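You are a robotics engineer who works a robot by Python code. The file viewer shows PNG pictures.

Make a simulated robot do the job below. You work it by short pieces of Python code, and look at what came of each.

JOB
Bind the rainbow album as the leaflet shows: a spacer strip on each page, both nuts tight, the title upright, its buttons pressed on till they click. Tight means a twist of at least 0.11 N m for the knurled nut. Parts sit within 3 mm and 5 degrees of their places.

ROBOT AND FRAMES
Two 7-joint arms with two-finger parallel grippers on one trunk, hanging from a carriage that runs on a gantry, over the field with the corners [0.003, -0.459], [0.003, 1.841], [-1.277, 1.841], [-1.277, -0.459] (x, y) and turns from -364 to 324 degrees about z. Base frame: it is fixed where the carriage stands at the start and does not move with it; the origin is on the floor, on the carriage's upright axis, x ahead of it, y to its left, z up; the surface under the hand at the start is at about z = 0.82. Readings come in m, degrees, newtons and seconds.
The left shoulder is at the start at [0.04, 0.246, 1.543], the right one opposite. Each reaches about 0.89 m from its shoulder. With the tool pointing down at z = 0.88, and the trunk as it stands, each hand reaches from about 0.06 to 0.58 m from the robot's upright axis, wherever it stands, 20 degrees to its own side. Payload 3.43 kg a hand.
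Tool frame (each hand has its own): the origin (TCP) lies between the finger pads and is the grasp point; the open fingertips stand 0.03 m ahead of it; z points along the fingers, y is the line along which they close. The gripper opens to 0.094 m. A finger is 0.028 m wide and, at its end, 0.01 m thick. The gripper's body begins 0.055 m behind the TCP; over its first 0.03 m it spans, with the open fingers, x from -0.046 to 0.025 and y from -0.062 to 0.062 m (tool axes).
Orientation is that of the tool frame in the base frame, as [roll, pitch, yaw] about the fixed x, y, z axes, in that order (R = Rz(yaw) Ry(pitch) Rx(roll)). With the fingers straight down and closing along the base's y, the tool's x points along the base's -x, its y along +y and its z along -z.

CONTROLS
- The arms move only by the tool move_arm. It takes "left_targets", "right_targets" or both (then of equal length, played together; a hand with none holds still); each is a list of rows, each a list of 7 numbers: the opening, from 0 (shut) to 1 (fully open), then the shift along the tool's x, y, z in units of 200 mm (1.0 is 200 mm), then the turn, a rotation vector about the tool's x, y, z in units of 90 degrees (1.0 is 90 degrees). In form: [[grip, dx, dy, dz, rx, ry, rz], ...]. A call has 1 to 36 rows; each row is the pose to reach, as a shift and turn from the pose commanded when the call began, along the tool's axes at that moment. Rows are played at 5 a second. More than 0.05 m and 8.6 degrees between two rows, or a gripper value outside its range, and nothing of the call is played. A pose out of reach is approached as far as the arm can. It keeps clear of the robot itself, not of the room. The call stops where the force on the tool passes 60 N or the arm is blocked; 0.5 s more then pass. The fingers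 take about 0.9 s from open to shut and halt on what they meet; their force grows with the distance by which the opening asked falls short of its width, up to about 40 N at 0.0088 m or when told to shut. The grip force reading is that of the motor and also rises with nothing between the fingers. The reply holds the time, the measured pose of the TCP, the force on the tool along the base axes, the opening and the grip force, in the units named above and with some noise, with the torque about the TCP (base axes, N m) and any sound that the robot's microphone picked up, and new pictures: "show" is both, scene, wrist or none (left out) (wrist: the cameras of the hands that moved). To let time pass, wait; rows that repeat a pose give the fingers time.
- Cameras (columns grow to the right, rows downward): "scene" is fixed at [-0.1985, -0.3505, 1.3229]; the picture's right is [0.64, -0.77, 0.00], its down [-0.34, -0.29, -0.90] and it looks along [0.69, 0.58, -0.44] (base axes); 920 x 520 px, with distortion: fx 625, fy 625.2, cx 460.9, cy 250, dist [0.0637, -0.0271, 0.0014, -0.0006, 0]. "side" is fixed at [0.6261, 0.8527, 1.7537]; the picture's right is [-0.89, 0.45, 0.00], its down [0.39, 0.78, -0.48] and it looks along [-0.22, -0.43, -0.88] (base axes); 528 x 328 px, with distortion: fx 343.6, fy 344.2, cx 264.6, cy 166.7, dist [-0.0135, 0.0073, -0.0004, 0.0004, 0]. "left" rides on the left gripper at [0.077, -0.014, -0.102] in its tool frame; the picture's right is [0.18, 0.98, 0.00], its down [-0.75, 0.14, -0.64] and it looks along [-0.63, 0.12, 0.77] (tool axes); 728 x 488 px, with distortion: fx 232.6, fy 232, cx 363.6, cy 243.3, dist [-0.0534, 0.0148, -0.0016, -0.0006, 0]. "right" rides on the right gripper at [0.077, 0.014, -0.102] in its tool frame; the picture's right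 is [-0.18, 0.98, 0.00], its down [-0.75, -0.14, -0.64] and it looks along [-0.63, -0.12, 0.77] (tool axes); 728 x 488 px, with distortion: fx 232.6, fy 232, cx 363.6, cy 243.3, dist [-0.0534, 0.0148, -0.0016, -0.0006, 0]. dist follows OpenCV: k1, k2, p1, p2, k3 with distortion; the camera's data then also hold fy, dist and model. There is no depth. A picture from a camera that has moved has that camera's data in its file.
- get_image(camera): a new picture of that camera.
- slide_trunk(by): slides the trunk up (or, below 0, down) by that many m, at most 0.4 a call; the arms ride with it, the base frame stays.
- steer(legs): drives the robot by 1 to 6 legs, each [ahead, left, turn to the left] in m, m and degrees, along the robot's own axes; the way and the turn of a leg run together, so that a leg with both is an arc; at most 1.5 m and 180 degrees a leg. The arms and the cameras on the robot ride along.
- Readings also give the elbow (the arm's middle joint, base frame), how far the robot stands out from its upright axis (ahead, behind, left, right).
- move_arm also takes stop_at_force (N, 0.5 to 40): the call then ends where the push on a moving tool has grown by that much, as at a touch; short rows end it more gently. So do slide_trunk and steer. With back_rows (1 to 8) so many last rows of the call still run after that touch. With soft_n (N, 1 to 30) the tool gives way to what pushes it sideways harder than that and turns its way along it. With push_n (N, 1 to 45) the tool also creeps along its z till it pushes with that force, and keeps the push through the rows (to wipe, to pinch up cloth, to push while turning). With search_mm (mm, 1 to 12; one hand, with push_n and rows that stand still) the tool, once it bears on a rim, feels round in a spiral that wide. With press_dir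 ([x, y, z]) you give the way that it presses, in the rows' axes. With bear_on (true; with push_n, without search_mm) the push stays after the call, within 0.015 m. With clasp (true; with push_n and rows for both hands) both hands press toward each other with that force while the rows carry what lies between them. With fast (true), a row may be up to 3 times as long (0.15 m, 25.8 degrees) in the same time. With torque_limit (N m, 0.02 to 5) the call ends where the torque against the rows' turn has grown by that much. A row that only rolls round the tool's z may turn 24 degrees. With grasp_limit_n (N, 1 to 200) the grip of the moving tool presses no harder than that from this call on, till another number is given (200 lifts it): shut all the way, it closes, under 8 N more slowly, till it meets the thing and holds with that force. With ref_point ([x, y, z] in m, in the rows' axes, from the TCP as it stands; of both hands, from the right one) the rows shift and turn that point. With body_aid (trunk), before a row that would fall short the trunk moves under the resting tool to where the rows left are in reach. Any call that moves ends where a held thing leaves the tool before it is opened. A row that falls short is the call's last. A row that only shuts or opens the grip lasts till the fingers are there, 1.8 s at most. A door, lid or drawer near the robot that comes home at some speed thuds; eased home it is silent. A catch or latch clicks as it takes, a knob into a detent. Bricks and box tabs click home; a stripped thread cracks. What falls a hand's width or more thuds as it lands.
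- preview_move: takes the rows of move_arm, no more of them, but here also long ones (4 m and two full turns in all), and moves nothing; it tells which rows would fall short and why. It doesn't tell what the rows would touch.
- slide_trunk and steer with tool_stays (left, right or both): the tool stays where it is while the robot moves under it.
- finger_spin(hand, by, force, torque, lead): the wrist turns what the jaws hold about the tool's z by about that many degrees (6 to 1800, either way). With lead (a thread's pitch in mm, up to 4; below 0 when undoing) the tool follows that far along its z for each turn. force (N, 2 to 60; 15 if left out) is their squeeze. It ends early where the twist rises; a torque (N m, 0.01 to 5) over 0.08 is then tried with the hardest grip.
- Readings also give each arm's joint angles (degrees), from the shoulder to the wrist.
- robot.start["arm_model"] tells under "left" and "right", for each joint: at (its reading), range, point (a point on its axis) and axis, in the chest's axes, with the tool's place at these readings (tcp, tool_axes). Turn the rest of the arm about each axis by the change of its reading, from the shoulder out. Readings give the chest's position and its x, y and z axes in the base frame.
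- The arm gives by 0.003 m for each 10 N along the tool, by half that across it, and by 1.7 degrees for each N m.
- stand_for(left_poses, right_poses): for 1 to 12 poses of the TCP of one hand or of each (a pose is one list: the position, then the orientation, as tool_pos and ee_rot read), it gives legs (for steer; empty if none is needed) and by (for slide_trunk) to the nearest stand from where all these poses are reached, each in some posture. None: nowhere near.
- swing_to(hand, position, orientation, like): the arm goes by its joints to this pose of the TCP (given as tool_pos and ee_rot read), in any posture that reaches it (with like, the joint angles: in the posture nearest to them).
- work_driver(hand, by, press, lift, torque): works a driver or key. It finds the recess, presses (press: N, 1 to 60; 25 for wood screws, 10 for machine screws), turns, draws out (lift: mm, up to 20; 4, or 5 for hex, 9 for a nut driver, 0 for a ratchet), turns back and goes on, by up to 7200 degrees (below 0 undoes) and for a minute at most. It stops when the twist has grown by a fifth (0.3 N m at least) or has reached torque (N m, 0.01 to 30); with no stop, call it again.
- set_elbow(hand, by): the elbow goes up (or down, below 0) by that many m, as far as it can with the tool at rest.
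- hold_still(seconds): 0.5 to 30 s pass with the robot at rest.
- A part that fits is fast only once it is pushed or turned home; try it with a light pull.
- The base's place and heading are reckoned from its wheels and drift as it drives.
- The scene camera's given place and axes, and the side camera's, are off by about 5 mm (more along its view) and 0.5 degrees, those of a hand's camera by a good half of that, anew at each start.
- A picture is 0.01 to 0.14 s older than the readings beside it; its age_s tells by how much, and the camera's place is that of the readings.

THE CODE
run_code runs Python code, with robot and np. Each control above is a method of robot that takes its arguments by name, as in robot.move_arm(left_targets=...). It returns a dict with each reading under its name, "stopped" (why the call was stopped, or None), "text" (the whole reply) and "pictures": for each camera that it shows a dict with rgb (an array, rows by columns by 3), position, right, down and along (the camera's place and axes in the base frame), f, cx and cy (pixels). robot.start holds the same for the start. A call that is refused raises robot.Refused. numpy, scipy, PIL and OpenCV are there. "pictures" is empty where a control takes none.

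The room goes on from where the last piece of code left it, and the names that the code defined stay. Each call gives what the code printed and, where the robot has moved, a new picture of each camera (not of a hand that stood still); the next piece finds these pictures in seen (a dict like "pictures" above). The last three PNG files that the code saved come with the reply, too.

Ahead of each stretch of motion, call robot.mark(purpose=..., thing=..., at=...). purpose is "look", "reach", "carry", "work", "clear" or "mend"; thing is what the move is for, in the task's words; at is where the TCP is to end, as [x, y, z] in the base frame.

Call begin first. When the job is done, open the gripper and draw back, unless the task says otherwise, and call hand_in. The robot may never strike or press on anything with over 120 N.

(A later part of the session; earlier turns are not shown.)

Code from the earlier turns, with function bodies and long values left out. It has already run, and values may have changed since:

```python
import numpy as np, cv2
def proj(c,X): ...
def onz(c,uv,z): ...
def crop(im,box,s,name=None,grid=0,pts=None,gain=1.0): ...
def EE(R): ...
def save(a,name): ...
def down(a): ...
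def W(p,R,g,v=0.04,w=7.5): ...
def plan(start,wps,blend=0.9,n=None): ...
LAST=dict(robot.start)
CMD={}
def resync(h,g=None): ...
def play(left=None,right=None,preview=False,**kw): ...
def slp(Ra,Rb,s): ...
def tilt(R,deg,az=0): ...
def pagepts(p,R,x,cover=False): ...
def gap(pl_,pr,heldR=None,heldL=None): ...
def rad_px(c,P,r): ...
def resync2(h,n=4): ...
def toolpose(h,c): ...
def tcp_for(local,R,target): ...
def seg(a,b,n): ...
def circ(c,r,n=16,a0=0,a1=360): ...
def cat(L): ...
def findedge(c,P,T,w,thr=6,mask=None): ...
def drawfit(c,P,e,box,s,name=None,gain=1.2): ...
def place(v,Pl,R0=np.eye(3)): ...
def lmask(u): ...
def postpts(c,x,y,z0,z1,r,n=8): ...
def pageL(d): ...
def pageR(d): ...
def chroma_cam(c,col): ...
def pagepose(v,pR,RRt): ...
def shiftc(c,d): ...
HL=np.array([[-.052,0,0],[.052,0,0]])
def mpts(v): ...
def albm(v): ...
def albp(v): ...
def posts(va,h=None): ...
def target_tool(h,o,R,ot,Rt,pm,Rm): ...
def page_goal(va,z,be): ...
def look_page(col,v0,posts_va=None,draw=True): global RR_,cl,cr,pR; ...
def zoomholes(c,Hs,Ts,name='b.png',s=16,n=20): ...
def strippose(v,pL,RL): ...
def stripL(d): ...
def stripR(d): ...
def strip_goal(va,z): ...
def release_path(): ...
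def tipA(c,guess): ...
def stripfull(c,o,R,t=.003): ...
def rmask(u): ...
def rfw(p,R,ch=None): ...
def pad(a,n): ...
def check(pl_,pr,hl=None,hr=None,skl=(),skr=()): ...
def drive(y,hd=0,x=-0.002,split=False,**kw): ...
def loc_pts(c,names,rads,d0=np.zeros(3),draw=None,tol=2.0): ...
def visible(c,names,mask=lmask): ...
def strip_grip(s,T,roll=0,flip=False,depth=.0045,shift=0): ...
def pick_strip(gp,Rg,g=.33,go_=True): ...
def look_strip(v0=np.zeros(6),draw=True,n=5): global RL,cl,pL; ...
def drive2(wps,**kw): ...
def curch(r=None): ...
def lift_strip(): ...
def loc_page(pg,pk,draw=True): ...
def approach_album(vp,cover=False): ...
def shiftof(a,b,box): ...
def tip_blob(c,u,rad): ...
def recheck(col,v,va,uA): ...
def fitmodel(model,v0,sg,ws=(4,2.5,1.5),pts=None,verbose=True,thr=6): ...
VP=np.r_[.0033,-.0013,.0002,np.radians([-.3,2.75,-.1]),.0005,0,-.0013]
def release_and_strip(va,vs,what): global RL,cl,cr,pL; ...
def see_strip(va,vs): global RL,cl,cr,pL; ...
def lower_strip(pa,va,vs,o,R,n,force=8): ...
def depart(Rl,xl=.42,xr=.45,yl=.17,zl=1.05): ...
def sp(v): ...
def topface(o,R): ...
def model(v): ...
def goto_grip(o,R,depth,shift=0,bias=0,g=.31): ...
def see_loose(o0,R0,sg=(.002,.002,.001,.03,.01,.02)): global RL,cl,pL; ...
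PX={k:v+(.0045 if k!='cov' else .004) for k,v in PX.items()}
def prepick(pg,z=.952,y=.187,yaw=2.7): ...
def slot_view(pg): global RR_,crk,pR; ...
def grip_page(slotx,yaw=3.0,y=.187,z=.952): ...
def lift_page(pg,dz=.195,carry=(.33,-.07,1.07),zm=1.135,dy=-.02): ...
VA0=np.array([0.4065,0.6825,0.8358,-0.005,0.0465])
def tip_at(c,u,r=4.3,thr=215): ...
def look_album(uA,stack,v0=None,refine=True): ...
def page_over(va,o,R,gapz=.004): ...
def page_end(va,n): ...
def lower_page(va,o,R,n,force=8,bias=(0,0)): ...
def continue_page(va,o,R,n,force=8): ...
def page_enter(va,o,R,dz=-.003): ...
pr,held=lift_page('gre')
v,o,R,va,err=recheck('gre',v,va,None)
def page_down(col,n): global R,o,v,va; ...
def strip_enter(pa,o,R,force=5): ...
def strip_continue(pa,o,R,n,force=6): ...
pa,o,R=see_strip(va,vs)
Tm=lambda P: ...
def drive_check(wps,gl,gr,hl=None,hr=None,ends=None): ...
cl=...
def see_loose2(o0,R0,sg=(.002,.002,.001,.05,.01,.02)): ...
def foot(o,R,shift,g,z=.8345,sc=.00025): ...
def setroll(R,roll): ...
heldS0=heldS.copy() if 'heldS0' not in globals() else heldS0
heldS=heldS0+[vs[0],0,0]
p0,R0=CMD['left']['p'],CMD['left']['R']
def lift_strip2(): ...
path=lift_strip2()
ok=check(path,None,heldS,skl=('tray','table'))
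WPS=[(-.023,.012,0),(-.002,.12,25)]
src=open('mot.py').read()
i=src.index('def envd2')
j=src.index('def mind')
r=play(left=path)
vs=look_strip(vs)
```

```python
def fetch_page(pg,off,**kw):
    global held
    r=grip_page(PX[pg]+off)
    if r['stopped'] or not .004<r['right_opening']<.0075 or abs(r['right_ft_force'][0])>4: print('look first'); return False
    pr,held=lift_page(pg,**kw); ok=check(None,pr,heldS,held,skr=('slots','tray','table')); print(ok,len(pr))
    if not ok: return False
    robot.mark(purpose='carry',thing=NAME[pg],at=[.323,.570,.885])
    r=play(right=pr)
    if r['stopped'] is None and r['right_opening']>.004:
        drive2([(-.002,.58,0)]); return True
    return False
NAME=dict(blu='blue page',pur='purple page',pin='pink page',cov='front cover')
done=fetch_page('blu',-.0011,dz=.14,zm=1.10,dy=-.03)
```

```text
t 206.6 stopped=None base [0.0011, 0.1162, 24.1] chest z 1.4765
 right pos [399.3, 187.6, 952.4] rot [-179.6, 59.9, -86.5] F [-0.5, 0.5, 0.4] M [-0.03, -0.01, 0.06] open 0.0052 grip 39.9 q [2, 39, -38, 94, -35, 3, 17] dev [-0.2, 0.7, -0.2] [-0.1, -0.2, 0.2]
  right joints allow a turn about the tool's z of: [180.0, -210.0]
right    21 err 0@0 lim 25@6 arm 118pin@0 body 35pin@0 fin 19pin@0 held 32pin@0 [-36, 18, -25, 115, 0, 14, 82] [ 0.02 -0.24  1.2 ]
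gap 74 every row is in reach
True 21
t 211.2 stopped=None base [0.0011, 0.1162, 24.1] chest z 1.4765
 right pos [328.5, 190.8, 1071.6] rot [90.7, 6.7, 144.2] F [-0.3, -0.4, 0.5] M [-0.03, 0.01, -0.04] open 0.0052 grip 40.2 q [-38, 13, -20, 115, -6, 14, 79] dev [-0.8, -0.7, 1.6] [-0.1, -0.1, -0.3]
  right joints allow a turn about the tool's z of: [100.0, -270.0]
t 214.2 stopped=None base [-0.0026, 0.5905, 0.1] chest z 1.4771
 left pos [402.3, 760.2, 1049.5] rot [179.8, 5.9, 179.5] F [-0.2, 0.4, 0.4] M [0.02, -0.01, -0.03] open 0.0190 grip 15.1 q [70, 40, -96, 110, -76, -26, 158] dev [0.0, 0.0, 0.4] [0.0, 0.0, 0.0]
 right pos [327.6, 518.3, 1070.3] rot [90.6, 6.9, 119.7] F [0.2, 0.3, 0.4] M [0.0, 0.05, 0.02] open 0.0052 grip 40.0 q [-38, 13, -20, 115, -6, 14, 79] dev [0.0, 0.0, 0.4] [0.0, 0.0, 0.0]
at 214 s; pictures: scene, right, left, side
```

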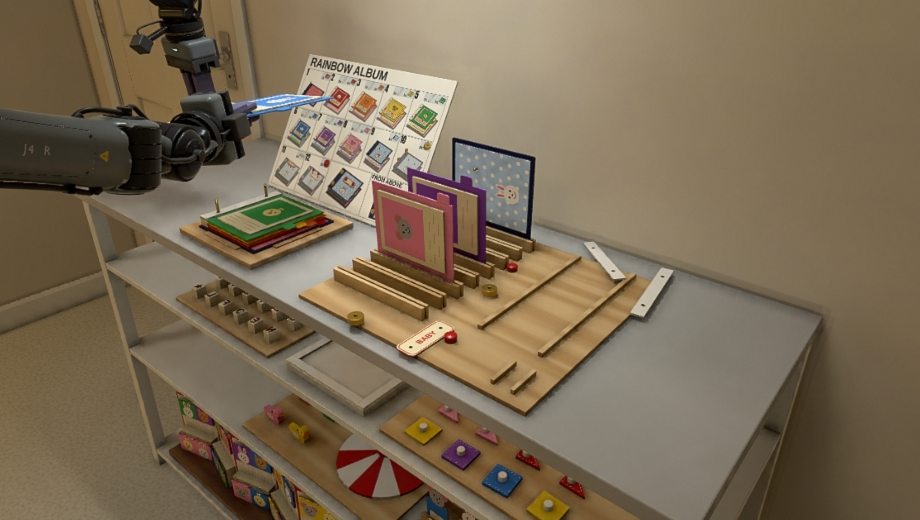

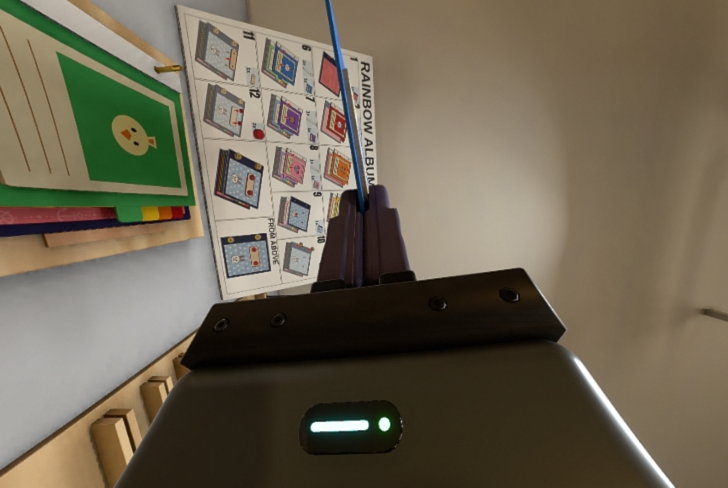

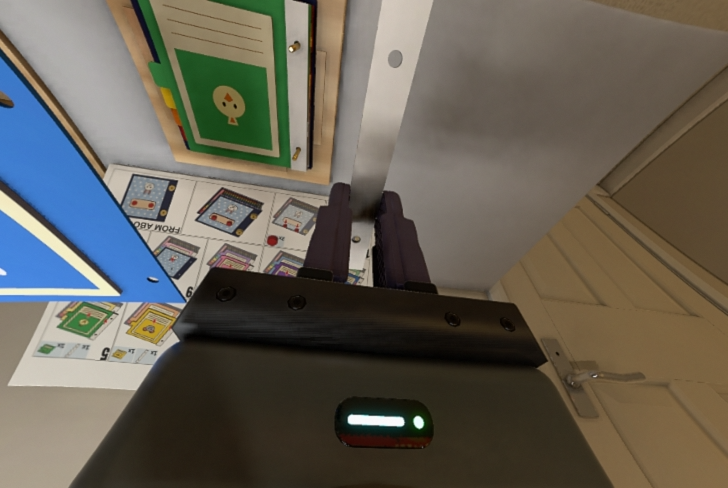

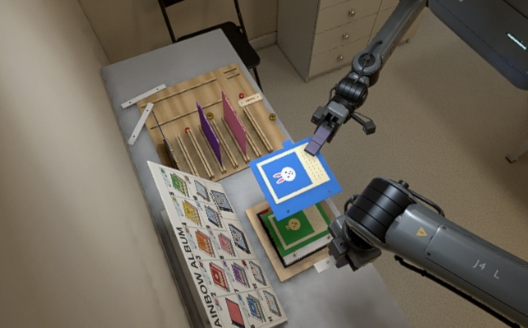

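```python
def at_album(col):
    global v,o,R,vs
    r=approach_album(VP)
    v,o,R=look_page(col,VP)
    uA=proj(cl,posts(VA0)[0])[0]; x0,y0=np.round(uA).astype(int)
    save(crop(cl['rgb'],(x0-18,y0-18,x0+24,y0+18),18,pts=[uA],grid=5),'c.png'); print(uA)
at_album('blu')
```

```text
left     7 err 0@0 lim 11@0 arm 194leaf@6 body 149leaf@6 fin 86album@6 held 87album@6 [64, 31, -102, 91, -65, -23, 147] [0.31 0.98 1.34]
right    7 err 0@0 lim 29@0 arm 89table@6 body 28board@6 fin 54album@6 held 54album@6 [-24, 8, -27, 77, -2, 36, 78] [-0.07  0.31  1.16]
gap 66 every row is in reach
t 216.2 stopped=None base [-0.0025, 0.5909, 0.1] chest z 1.4773
 left pos [408.5, 742.0, 951.2] rot [179.9, 0.0, 179.6] F [-0.1, -0.2, 0.0] M [0.01, 0.01, -0.01] open 0.0190 grip 14.8 q [62, 31, -99, 91, -66, -24, 146] dev [-0.5, 0.0, 0.2] [0.1, -0.0, -0.2]
 right pos [322.4, 543.7, 911.3] rot [91.0, 6.9, 119.7] F [-0.1, 0.0, 0.5] M [-0.02, 0.03, 0.02] open 0.0052 grip 39.8 q [-25, 6, -23, 78, -7, 36, 75] dev [-1.1, 2.0, 1.3] [0.2, 0.2, -0.1]
  left joints allow a turn about the tool's z of: [340.0, -30.0]
  right joints allow a turn about the tool's z of: [120.0, -300.0]
 edges [134, 34] of [144, 34] median px 0.09
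 grip [ 3.5 -1.9 -1.2] [-0.39  2.46 -0.44] [ 0.   0.2 -2.6] holes [[354.76, 655.72, 896.68], [458.76, 654.64, 896.78]] rpy [-6.87 -0.05 -0.59]
[284.6637  77.0384]
at 216 s; pictures: scene, right, left, side, a.png, c.png
```

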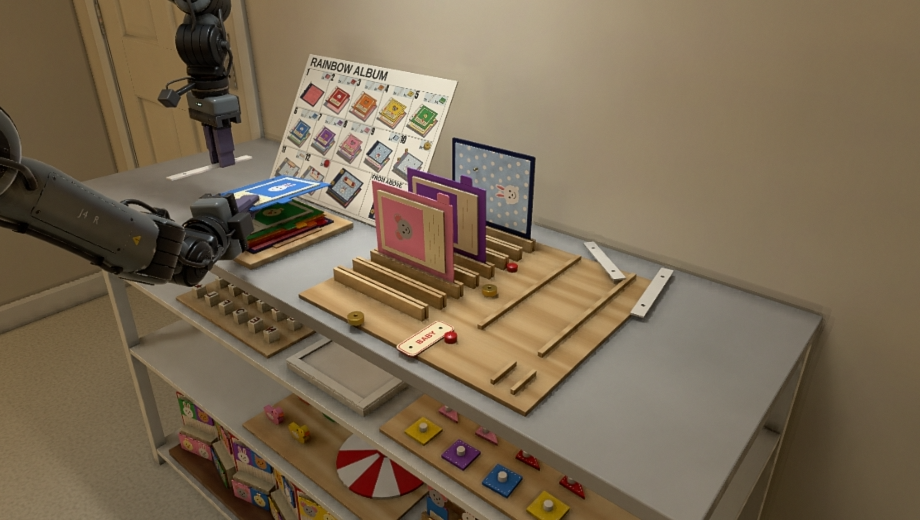

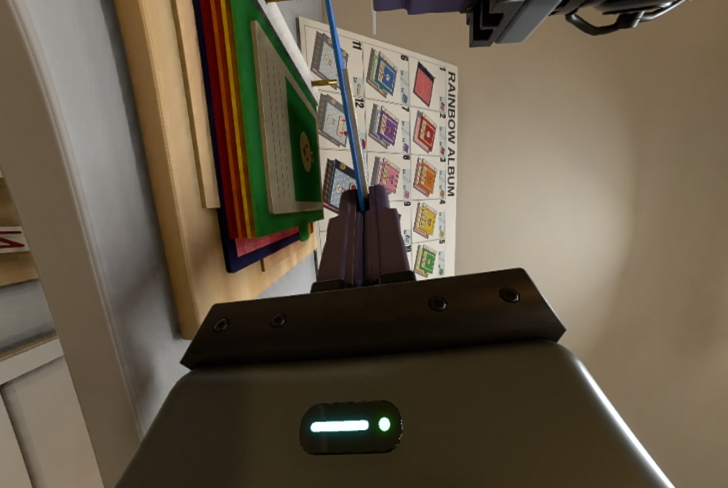

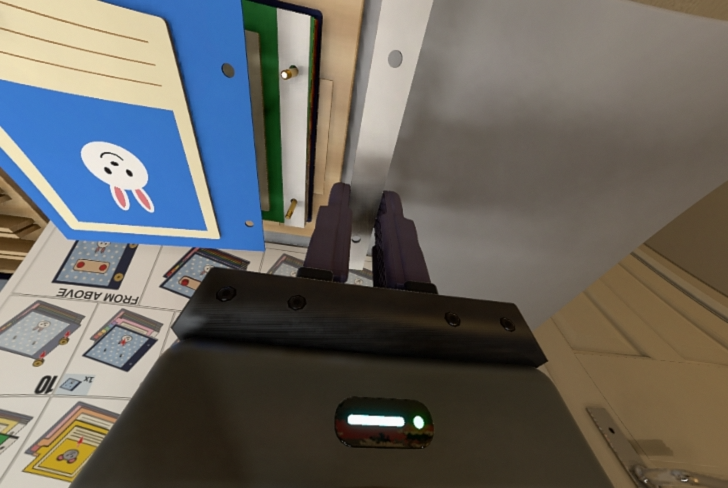

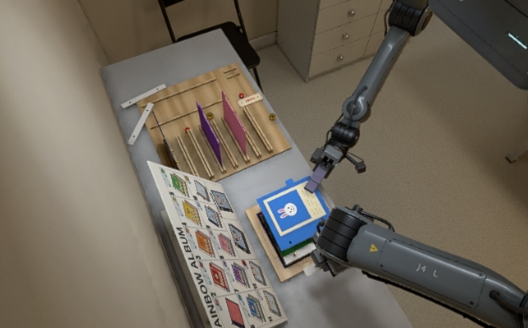

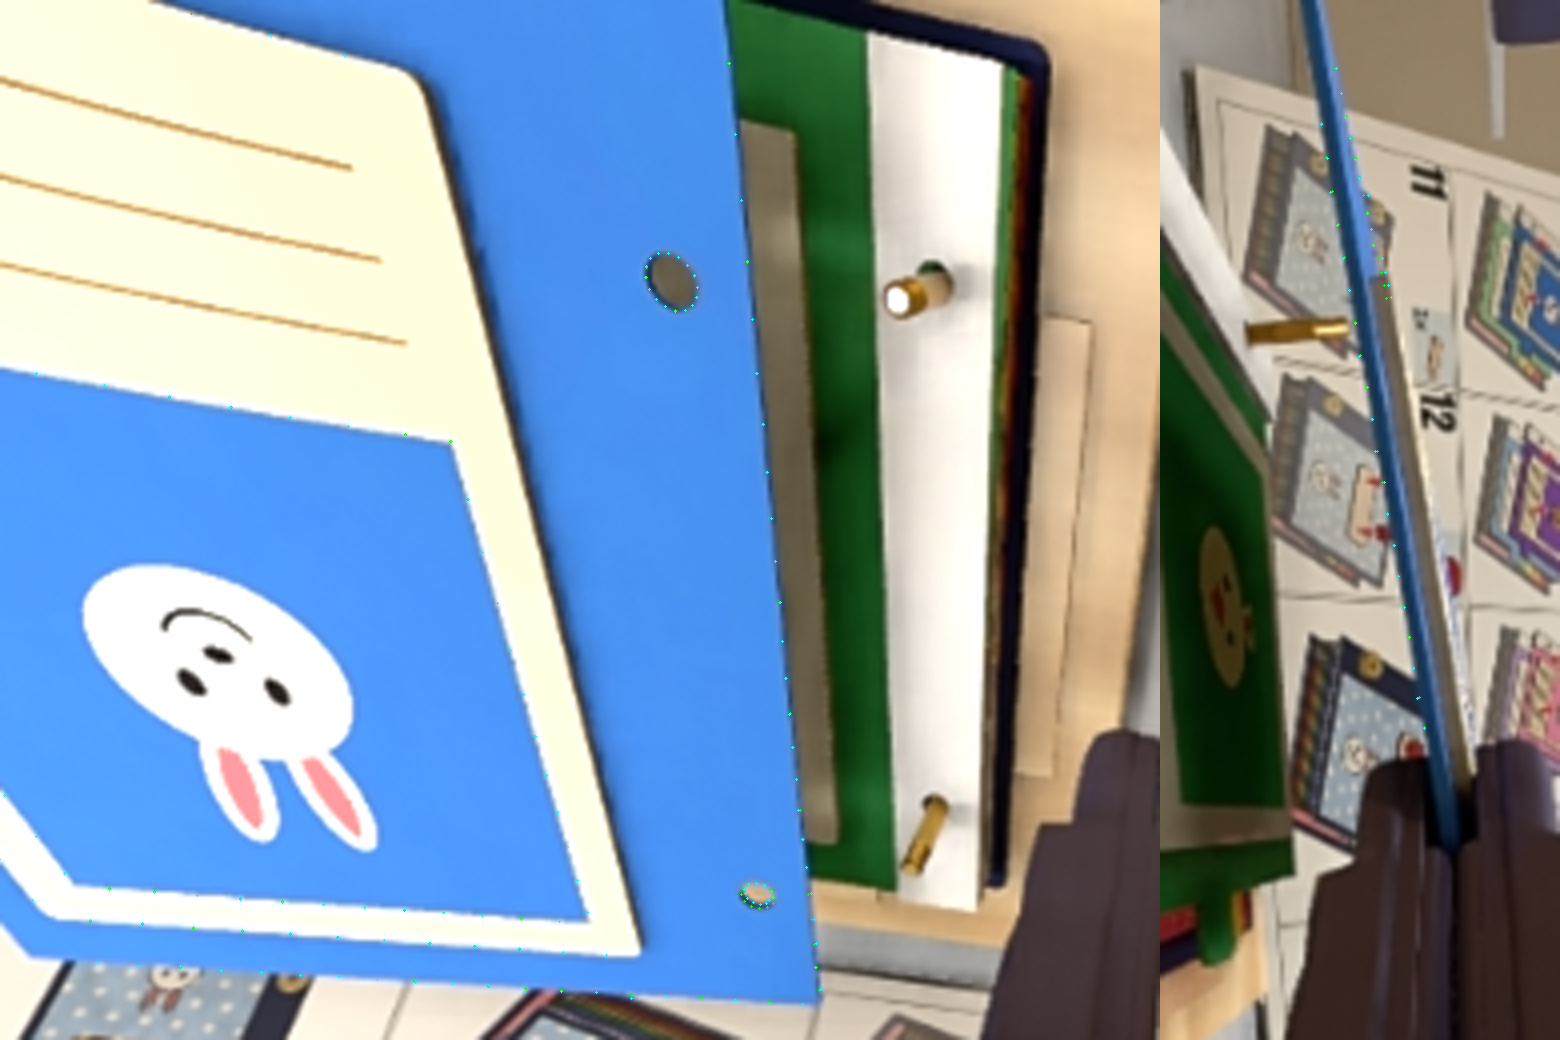

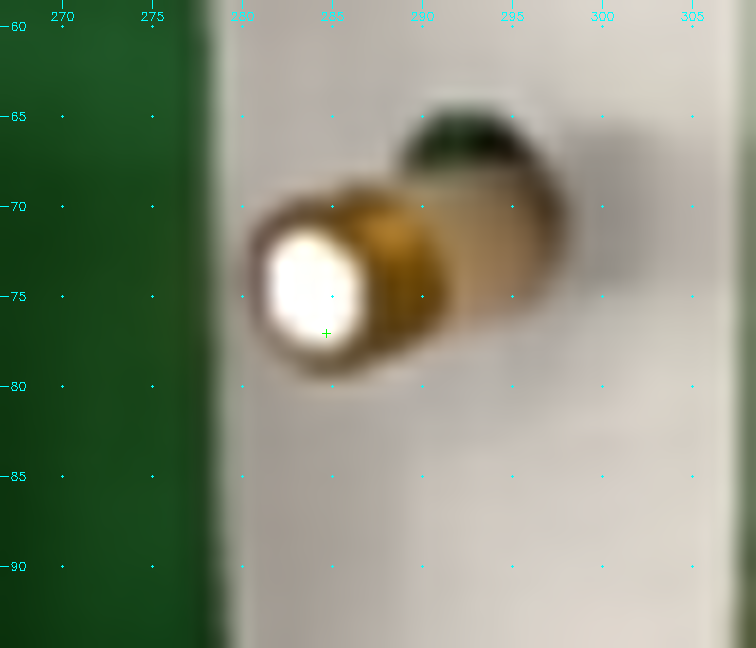

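```python
va=look_album((284.0,74.6),.0208,refine=False)
assert abs(np.degrees(va[3]))<1.2 and np.linalg.norm(va[:2]-VA0[:2])<.005
page_over(va+[0,-.0005,0,0,0],o,R)
v,o,R,va,err=recheck('blu',v,va,None); print(err)
```

```text
edges [43] of [48] median px 0.25
 tip [284.   74.6] r 0.0 posts [[353.45, 682.16, 881.48], [457.45, 682.03, 881.48]] yaw -0.07
t 217.6 stopped=None base [-0.0025, 0.5909, 0.1] chest z 1.4773
 right pos [321.9, 568.6, 900.8] rot [91.1, 6.9, 120.2] F [0.5, 0.1, -1.3] M [-0.01, 0.04, 0.01] open 0.0052 grip 40.1 q [-22, 4, -25, 73, -7, 37, 73] dev [-1.3, 1.2, 1.7] [0.3, 0.2, -0.1]
  right joints allow a turn about the tool's z of: [110.0, -310.0]
 edges [142, 32] of [144, 34] median px 0.11
 grip [ 4.3 -0.9 -1.4] [-0.31  2.64 -0.43] [-0.   0.2 -2.4] holes [[352.59, 681.09, 886.1], [456.59, 680.83, 885.86]] rpy [-6.9   0.13 -0.14]
 holes - posts [[-0.63, -1.21, 4.62], [-0.63, -1.36, 4.41]]
0.0013553762264235658
at 218 s; pictures: scene, right, side, a.png, b.png
```

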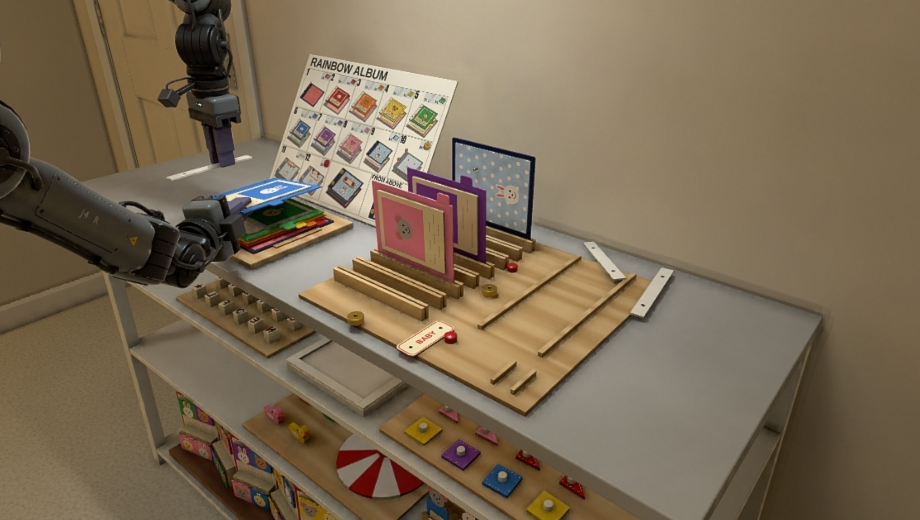

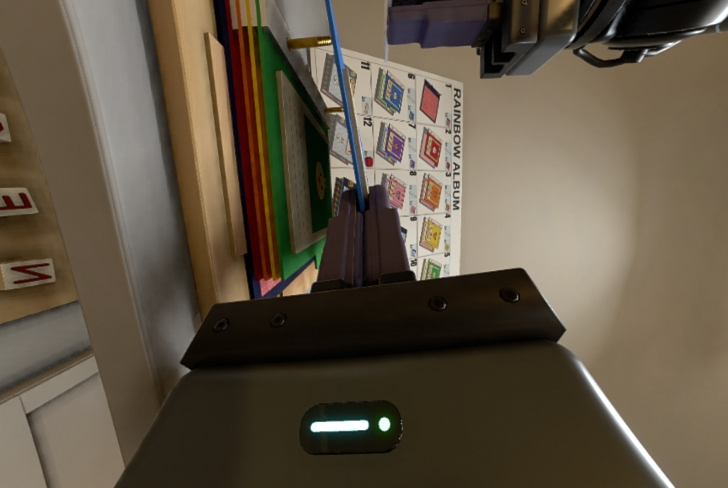

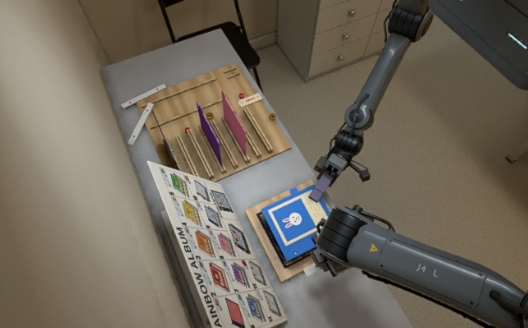

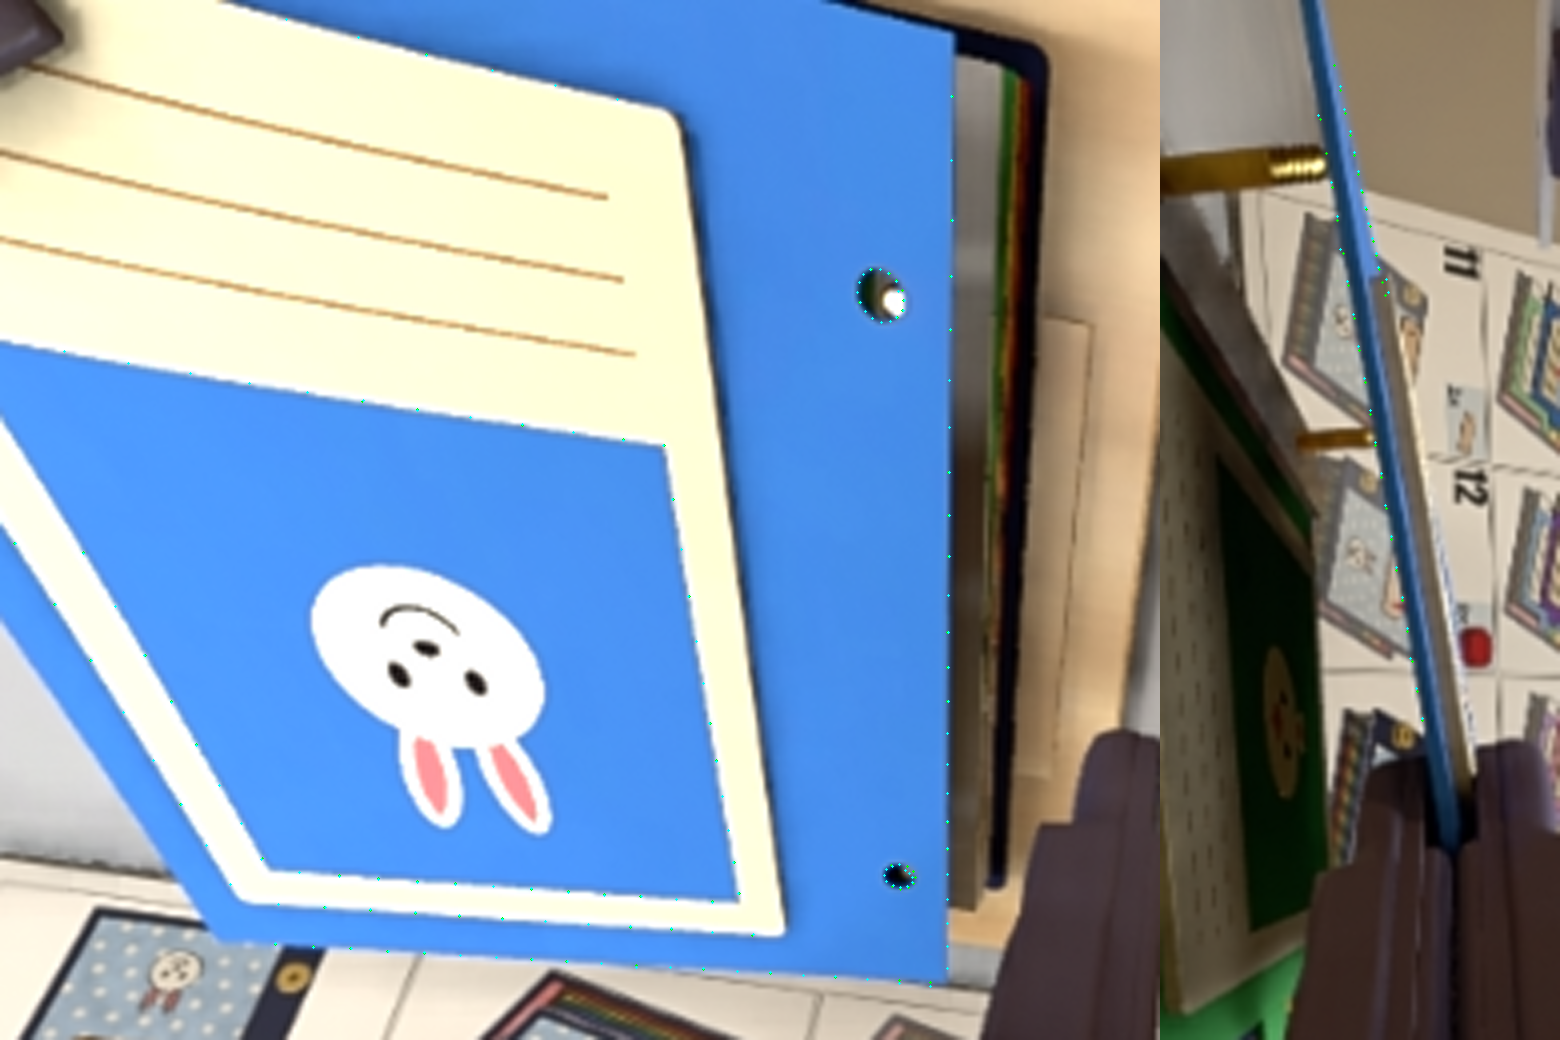

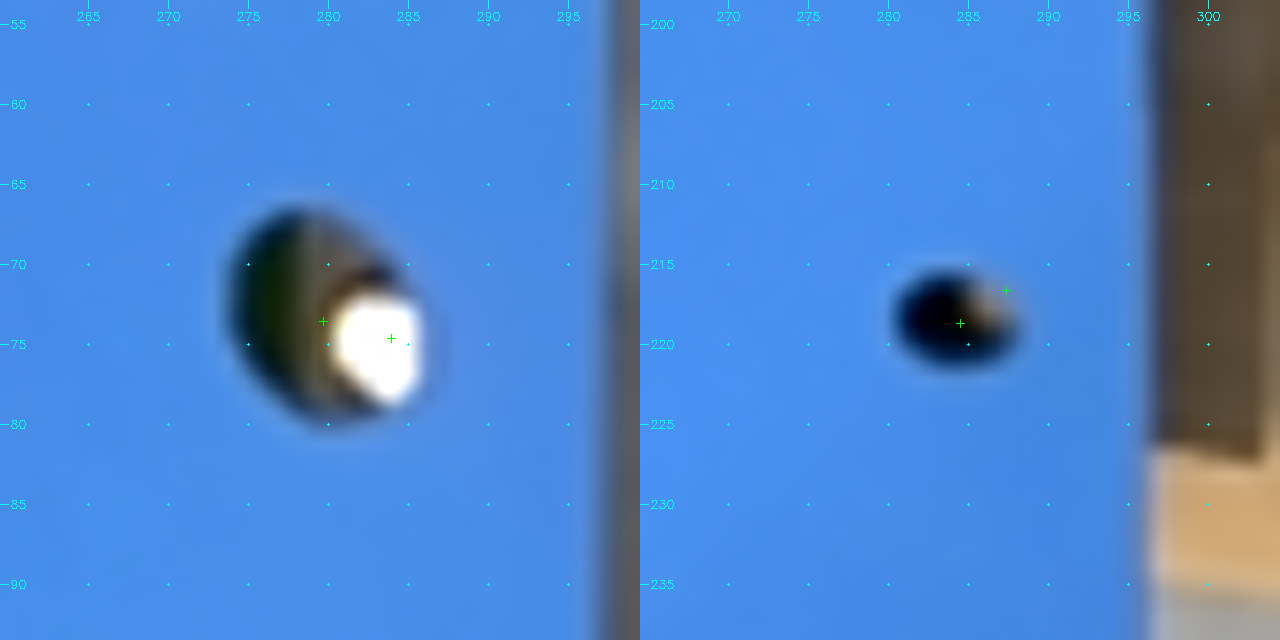

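```python
def page_down(col,n,bias=(-.0003,-.0003)):
    global v,o,R,va
    r=page_enter(va+np.r_[bias,0,0,0],o,R)
    if r['stopped']: resync('right')
    v,o,R,va,err=recheck(col,v,va,None)
    if r['stopped'] or err>.0013: return None
    r=continue_page(va,o,R,n)
    if r['stopped']: resync('right'); v,o,R,va,err=recheck(col,v,va,None); return None
    return r
r=page_down('blu',4)
if r is not None:
    vs=look_strip(vs,draw=False); r=release_and_strip(va,vs,'blue page'); pa,o,R=see_strip(va,vs)
```

```text
t 219.6 stopped=None base [-0.0025, 0.5909, 0.1] chest z 1.4773
 right pos [322.6, 567.6, 893.3] rot [91.0, 7.3, 120.4] F [-0.1, 0.7, -1.2] M [0.03, 0.01, 0.08] open 0.0052 grip 40.0 q [-21, 4, -25, 71, -7, 38, 73] dev [-1.1, -0.7, 1.7] [0.1, 0.0, 0.0]
  right joints allow a turn about the tool's z of: [120.0, -310.0]
 edges [143, 33] of [144, 34] median px 0.10
 grip [ 4.4 -1.2 -0.7] [-0.3   2.55 -0.44] [-0.9  1.1 -1.8] holes [[352.9, 681.26, 878.1], [456.9, 681.24, 878.41]] rpy [-7.17 -0.17 -0.01]
 holes - posts [[-0.46, -1.5, -3.45], [-0.45, -1.42, -3.16]]
at 220 s; pictures: scene, right, side, a.png, b.png
```

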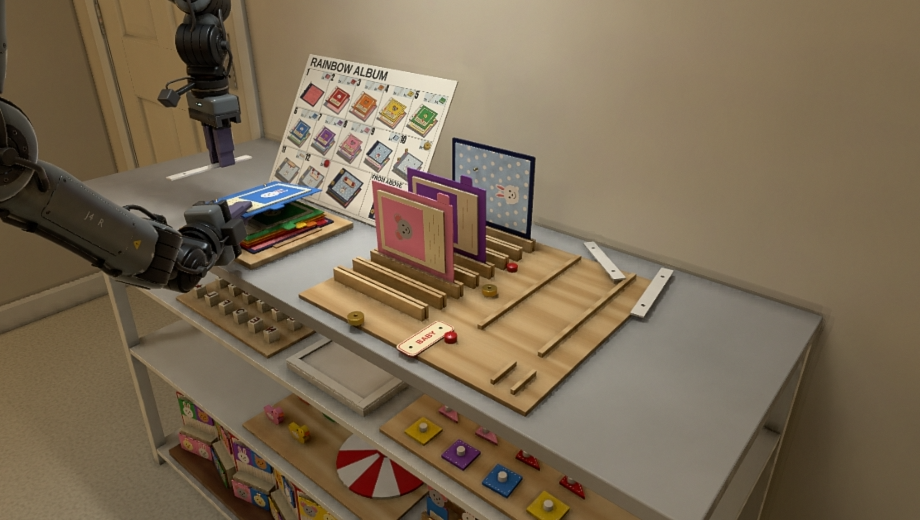

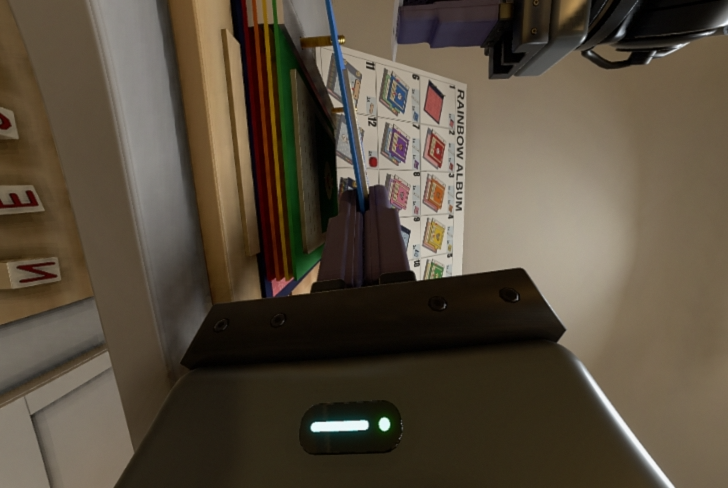

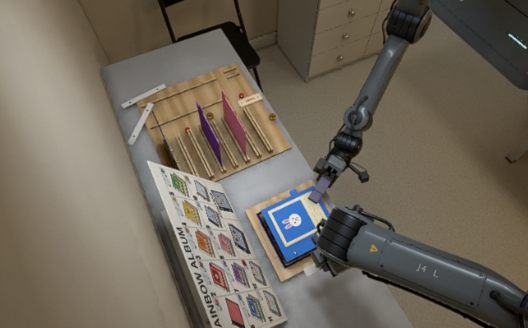

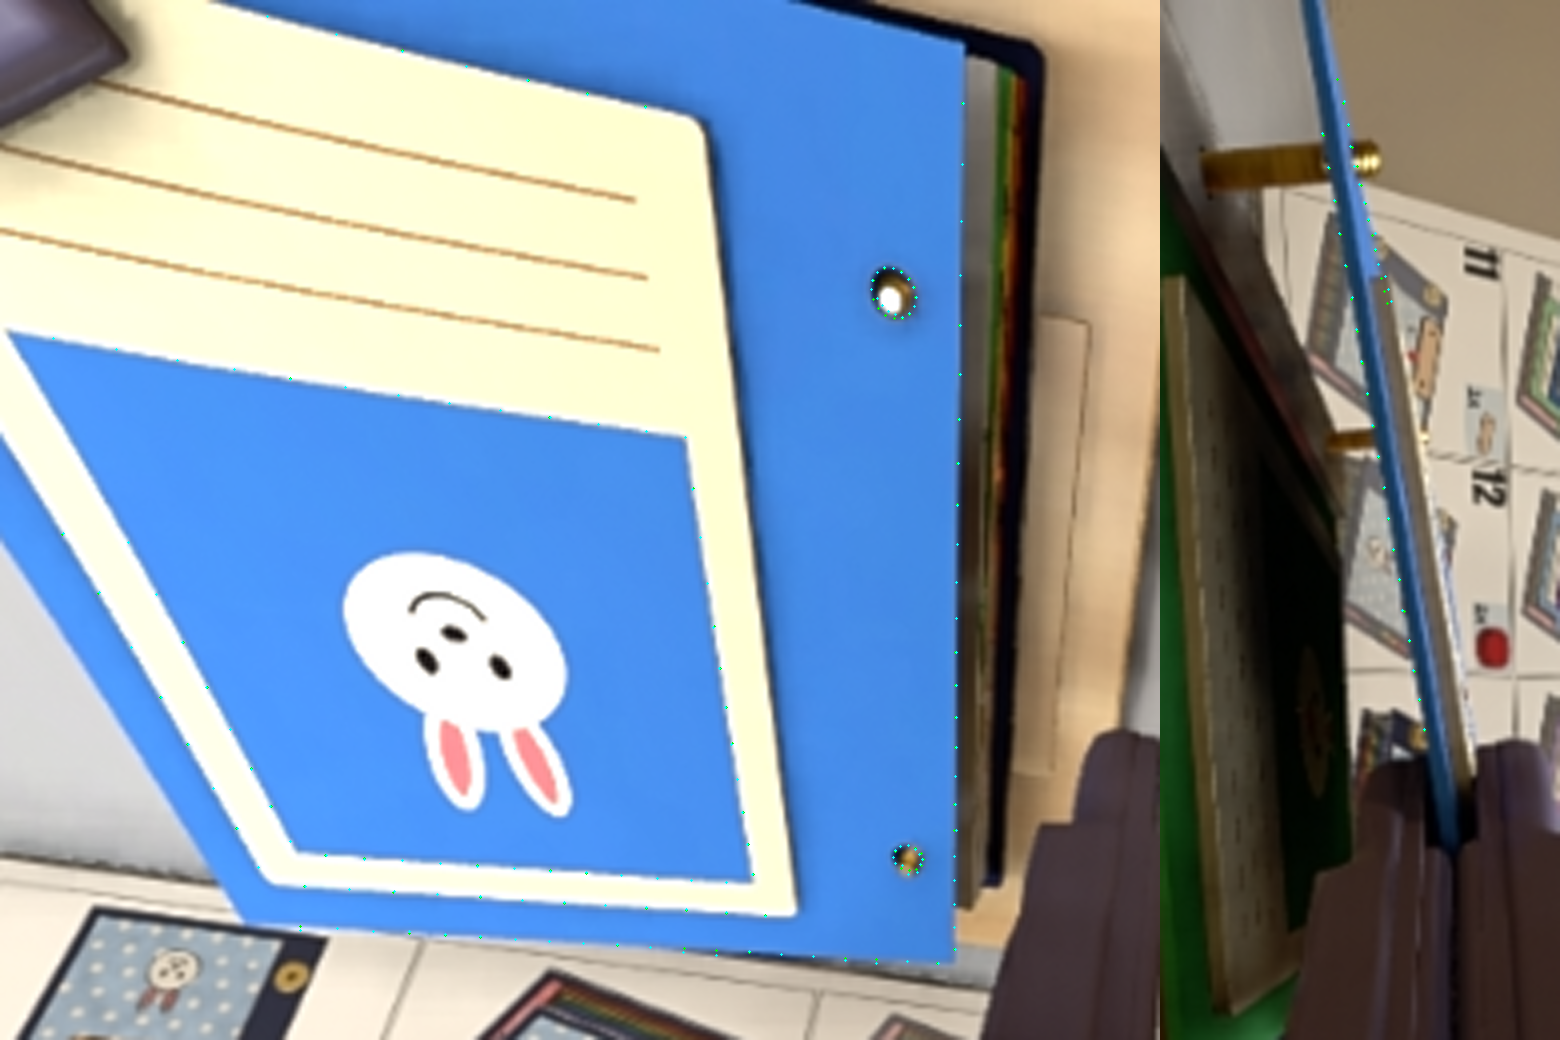

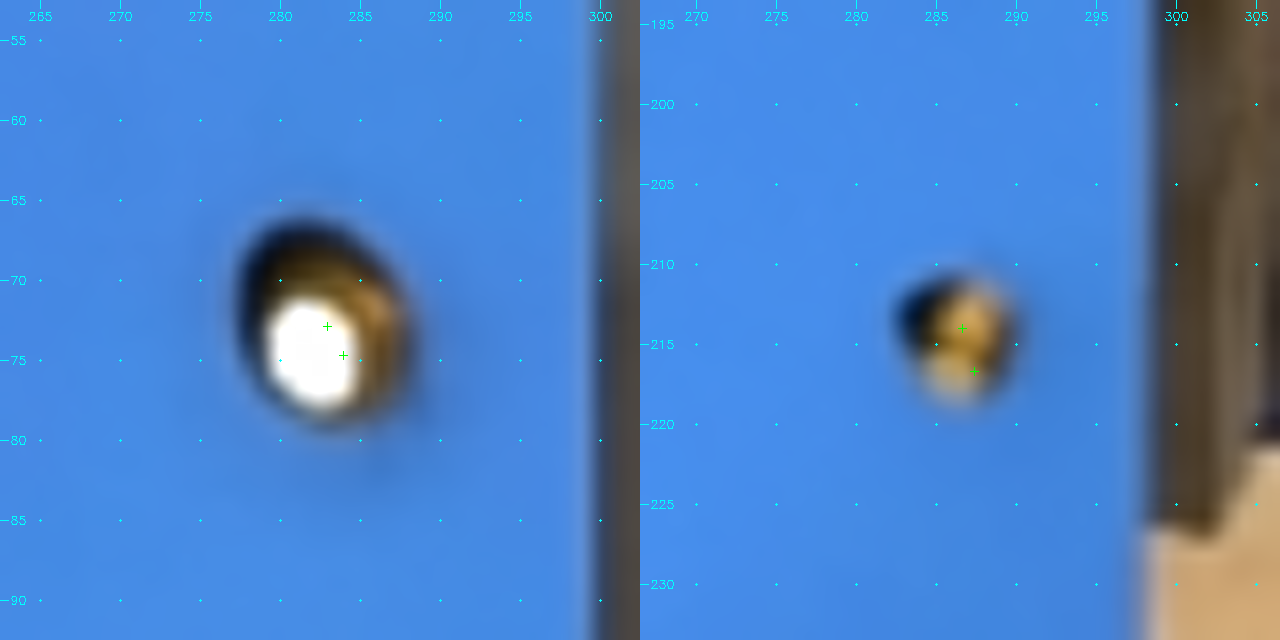

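```python
pa=onz(cl,np.array([282.0,74.6]),va[2]+va[4])[0]; d=pa-posts(va)[0]; va[:2]+=d[:2]; print(np.round(d*1000,2),np.round((HL@R.T+o-posts(va))*1000,2))
r=continue_page(va,o,R,4)
if r['stopped']: resync('right'); v,o,R,va,err=recheck('blu',v,va,None)
else:
    vs=look_strip(vs,draw=False); r=release_and_strip(va,vs,'blue page'); pa,o,R=see_strip(va,vs)
```

```text
[ 0.16 -1.18  0.  ] [[-0.61 -0.32 -3.46]
 [-0.61 -0.24 -3.15]]
6 [0.3242 0.569  0.8774] 8.177566035001961
t 221.7 stopped=None base [-0.0025, 0.5909, 0.1] chest z 1.4773
 right pos [323.7, 567.6, 878.4] rot [91.5, 8.0, 120.4] F [0.2, 0.1, -0.8] M [0.04, 0.02, 0.02] open 0.0052 grip 39.7 q [-20, 3, -25, 66, -6, 40, 72] dev [-0.5, -1.4, 1.0] [0.3, -0.1, -0.0]
  right joints allow a turn about the tool's z of: [120.0, -310.0]
 edges [56] of [69] median px 0.09
 strip in hand [23.5 -0.5  2.4] [ 1.71 -0.5   0.3 ]
89 every row is in reach
t 224.7 stopped=None base [-0.0025, 0.5909, 0.1] chest z 1.4773
 left pos [429.8, 679.8, 917.0] rot [178.1, -0.4, -179.8] F [1.1, 0.2, 0.2] M [0.0, -0.02, -0.02] open 0.0190 grip 14.8 q [60, 18, -99, 75, -66, -23, 145] dev [1.4, -2.1, 0.6] [0.2, -0.1, -0.1]
 right pos [268.5, 560.3, 877.8] rot [91.7, 7.9, 120.2] F [0.6, 0.1, 0.5] M [0.02, 0.01, 0.01] open 0.0153 grip 0.0 q [-26, 5, -26, 69, -6, 44, 70] dev [-0.7, -0.7, 2.4] [0.2, 0.2, -0.2]
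  left joints allow a turn about the tool's z of: [340.0, -210.0]
  right joints allow a turn about the tool's z of: [130.0, -310.0]
 tip [396.3  57.1] post A [353.61 682.82 881.56] expected [353.51 681.58 881.56] holes [[354.37, 681.39, 887.82], [458.37, 681.2, 888.02]] yaw -0.10 vs -0.06
at 225 s; pictures: scene, right, left, side, b.png
```

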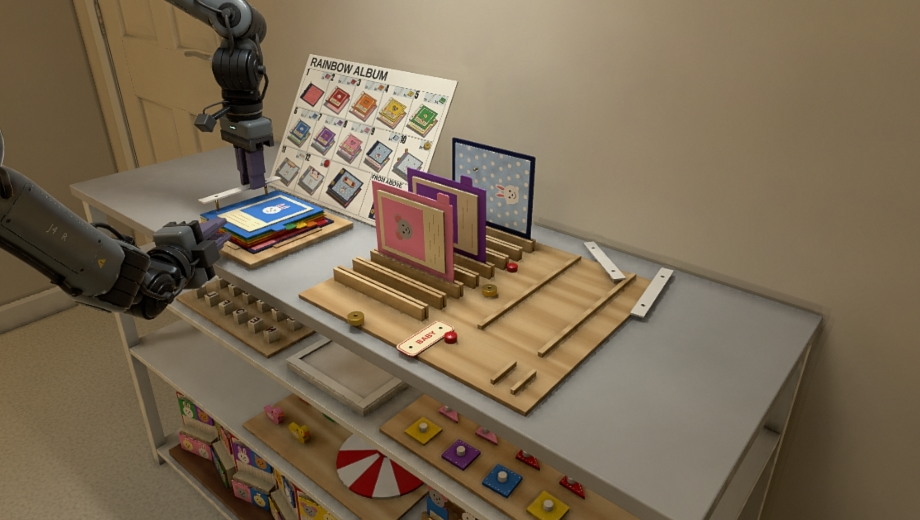

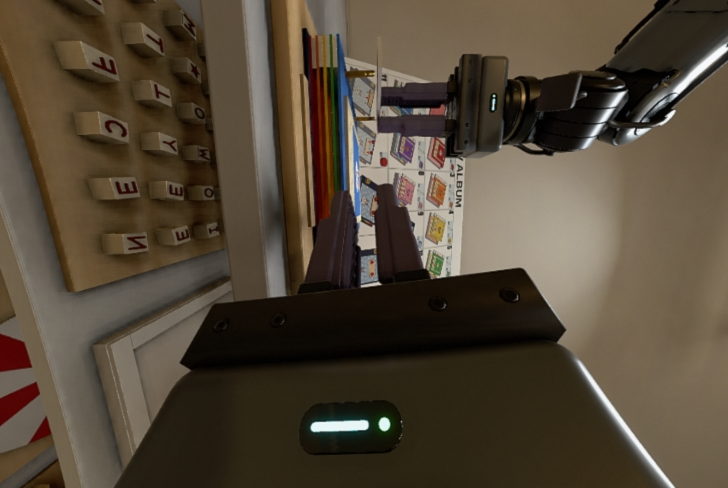

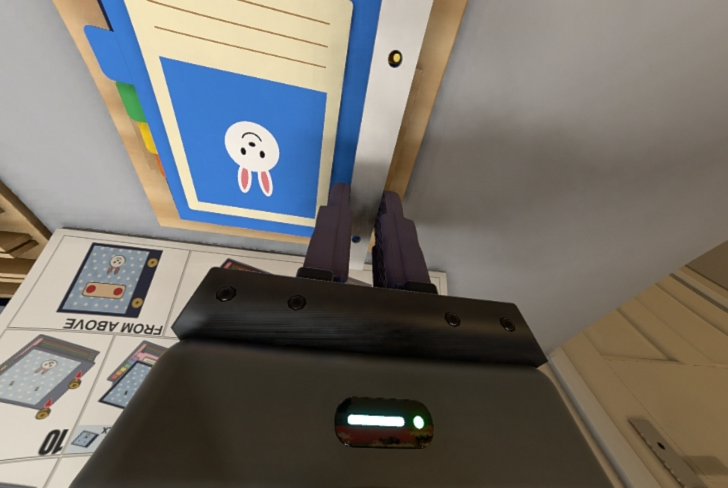

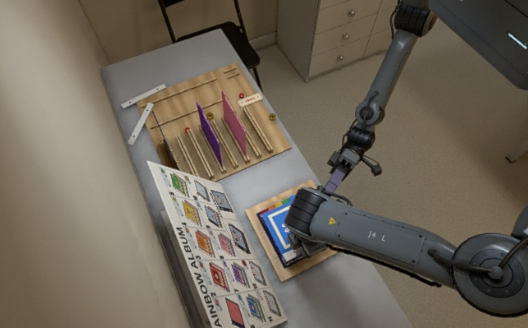

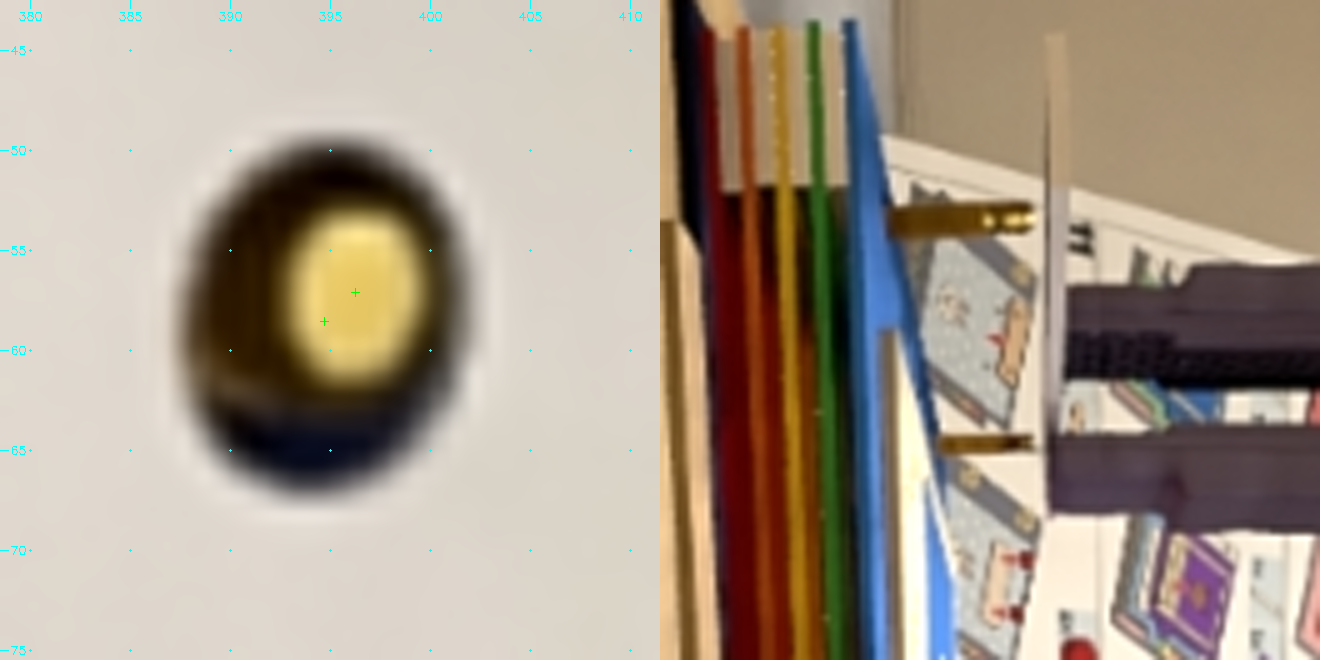

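```python
def strip_down(n):
    global pa,o,R
    r=strip_enter(pa,o,R)
    pa,o,R=see_strip(va,vs); e=np.abs((HL[0]@R.T+o-pa)[:2]).max()
    if r['stopped'] or e>.0014: print('look first',e); return None
    return strip_continue(pa,o,R,n)
r=strip_down(4)
```

```text
t 225.8 stopped=None base [-0.0025, 0.5909, 0.1] chest z 1.4773
 left pos [428.1, 682.0, 911.3] rot [178.1, -0.4, -179.8] F [0.4, 1.0, -0.9] M [0.01, 0.01, -0.03] open 0.0190 grip 15.4 q [59, 18, -100, 74, -65, -24, 144] dev [0.4, -1.3, 1.8] [0.2, -0.2, -0.1]
  left joints allow a turn about the tool's z of: [340.0, -210.0]
 tip [393.6  61.3] post A [352.72 684.29 881.56] expected [353.51 681.58 881.56] holes [[351.68, 684.38, 882.48], [455.67, 684.21, 882.84]] yaw -0.09 vs -0.06
t 227.6 stopped=None base [-0.0025, 0.5909, 0.1] chest z 1.4748
 left pos [429.4, 682.7, 889.1] rot [178.5, -0.8, -179.3] F [-0.5, -0.7, 1.8] M [0.0, 0.02, -0.02] open 0.0190 grip 15.0 q [58, 16, -102, 70, -62, -22, 142] dev [0.6, -0.7, 0.5] [-0.0, 0.0, 0.3]
  left joints allow a turn about the tool's z of: [340.0, -200.0]
at 228 s; pictures: scene, left, side, b.png
```

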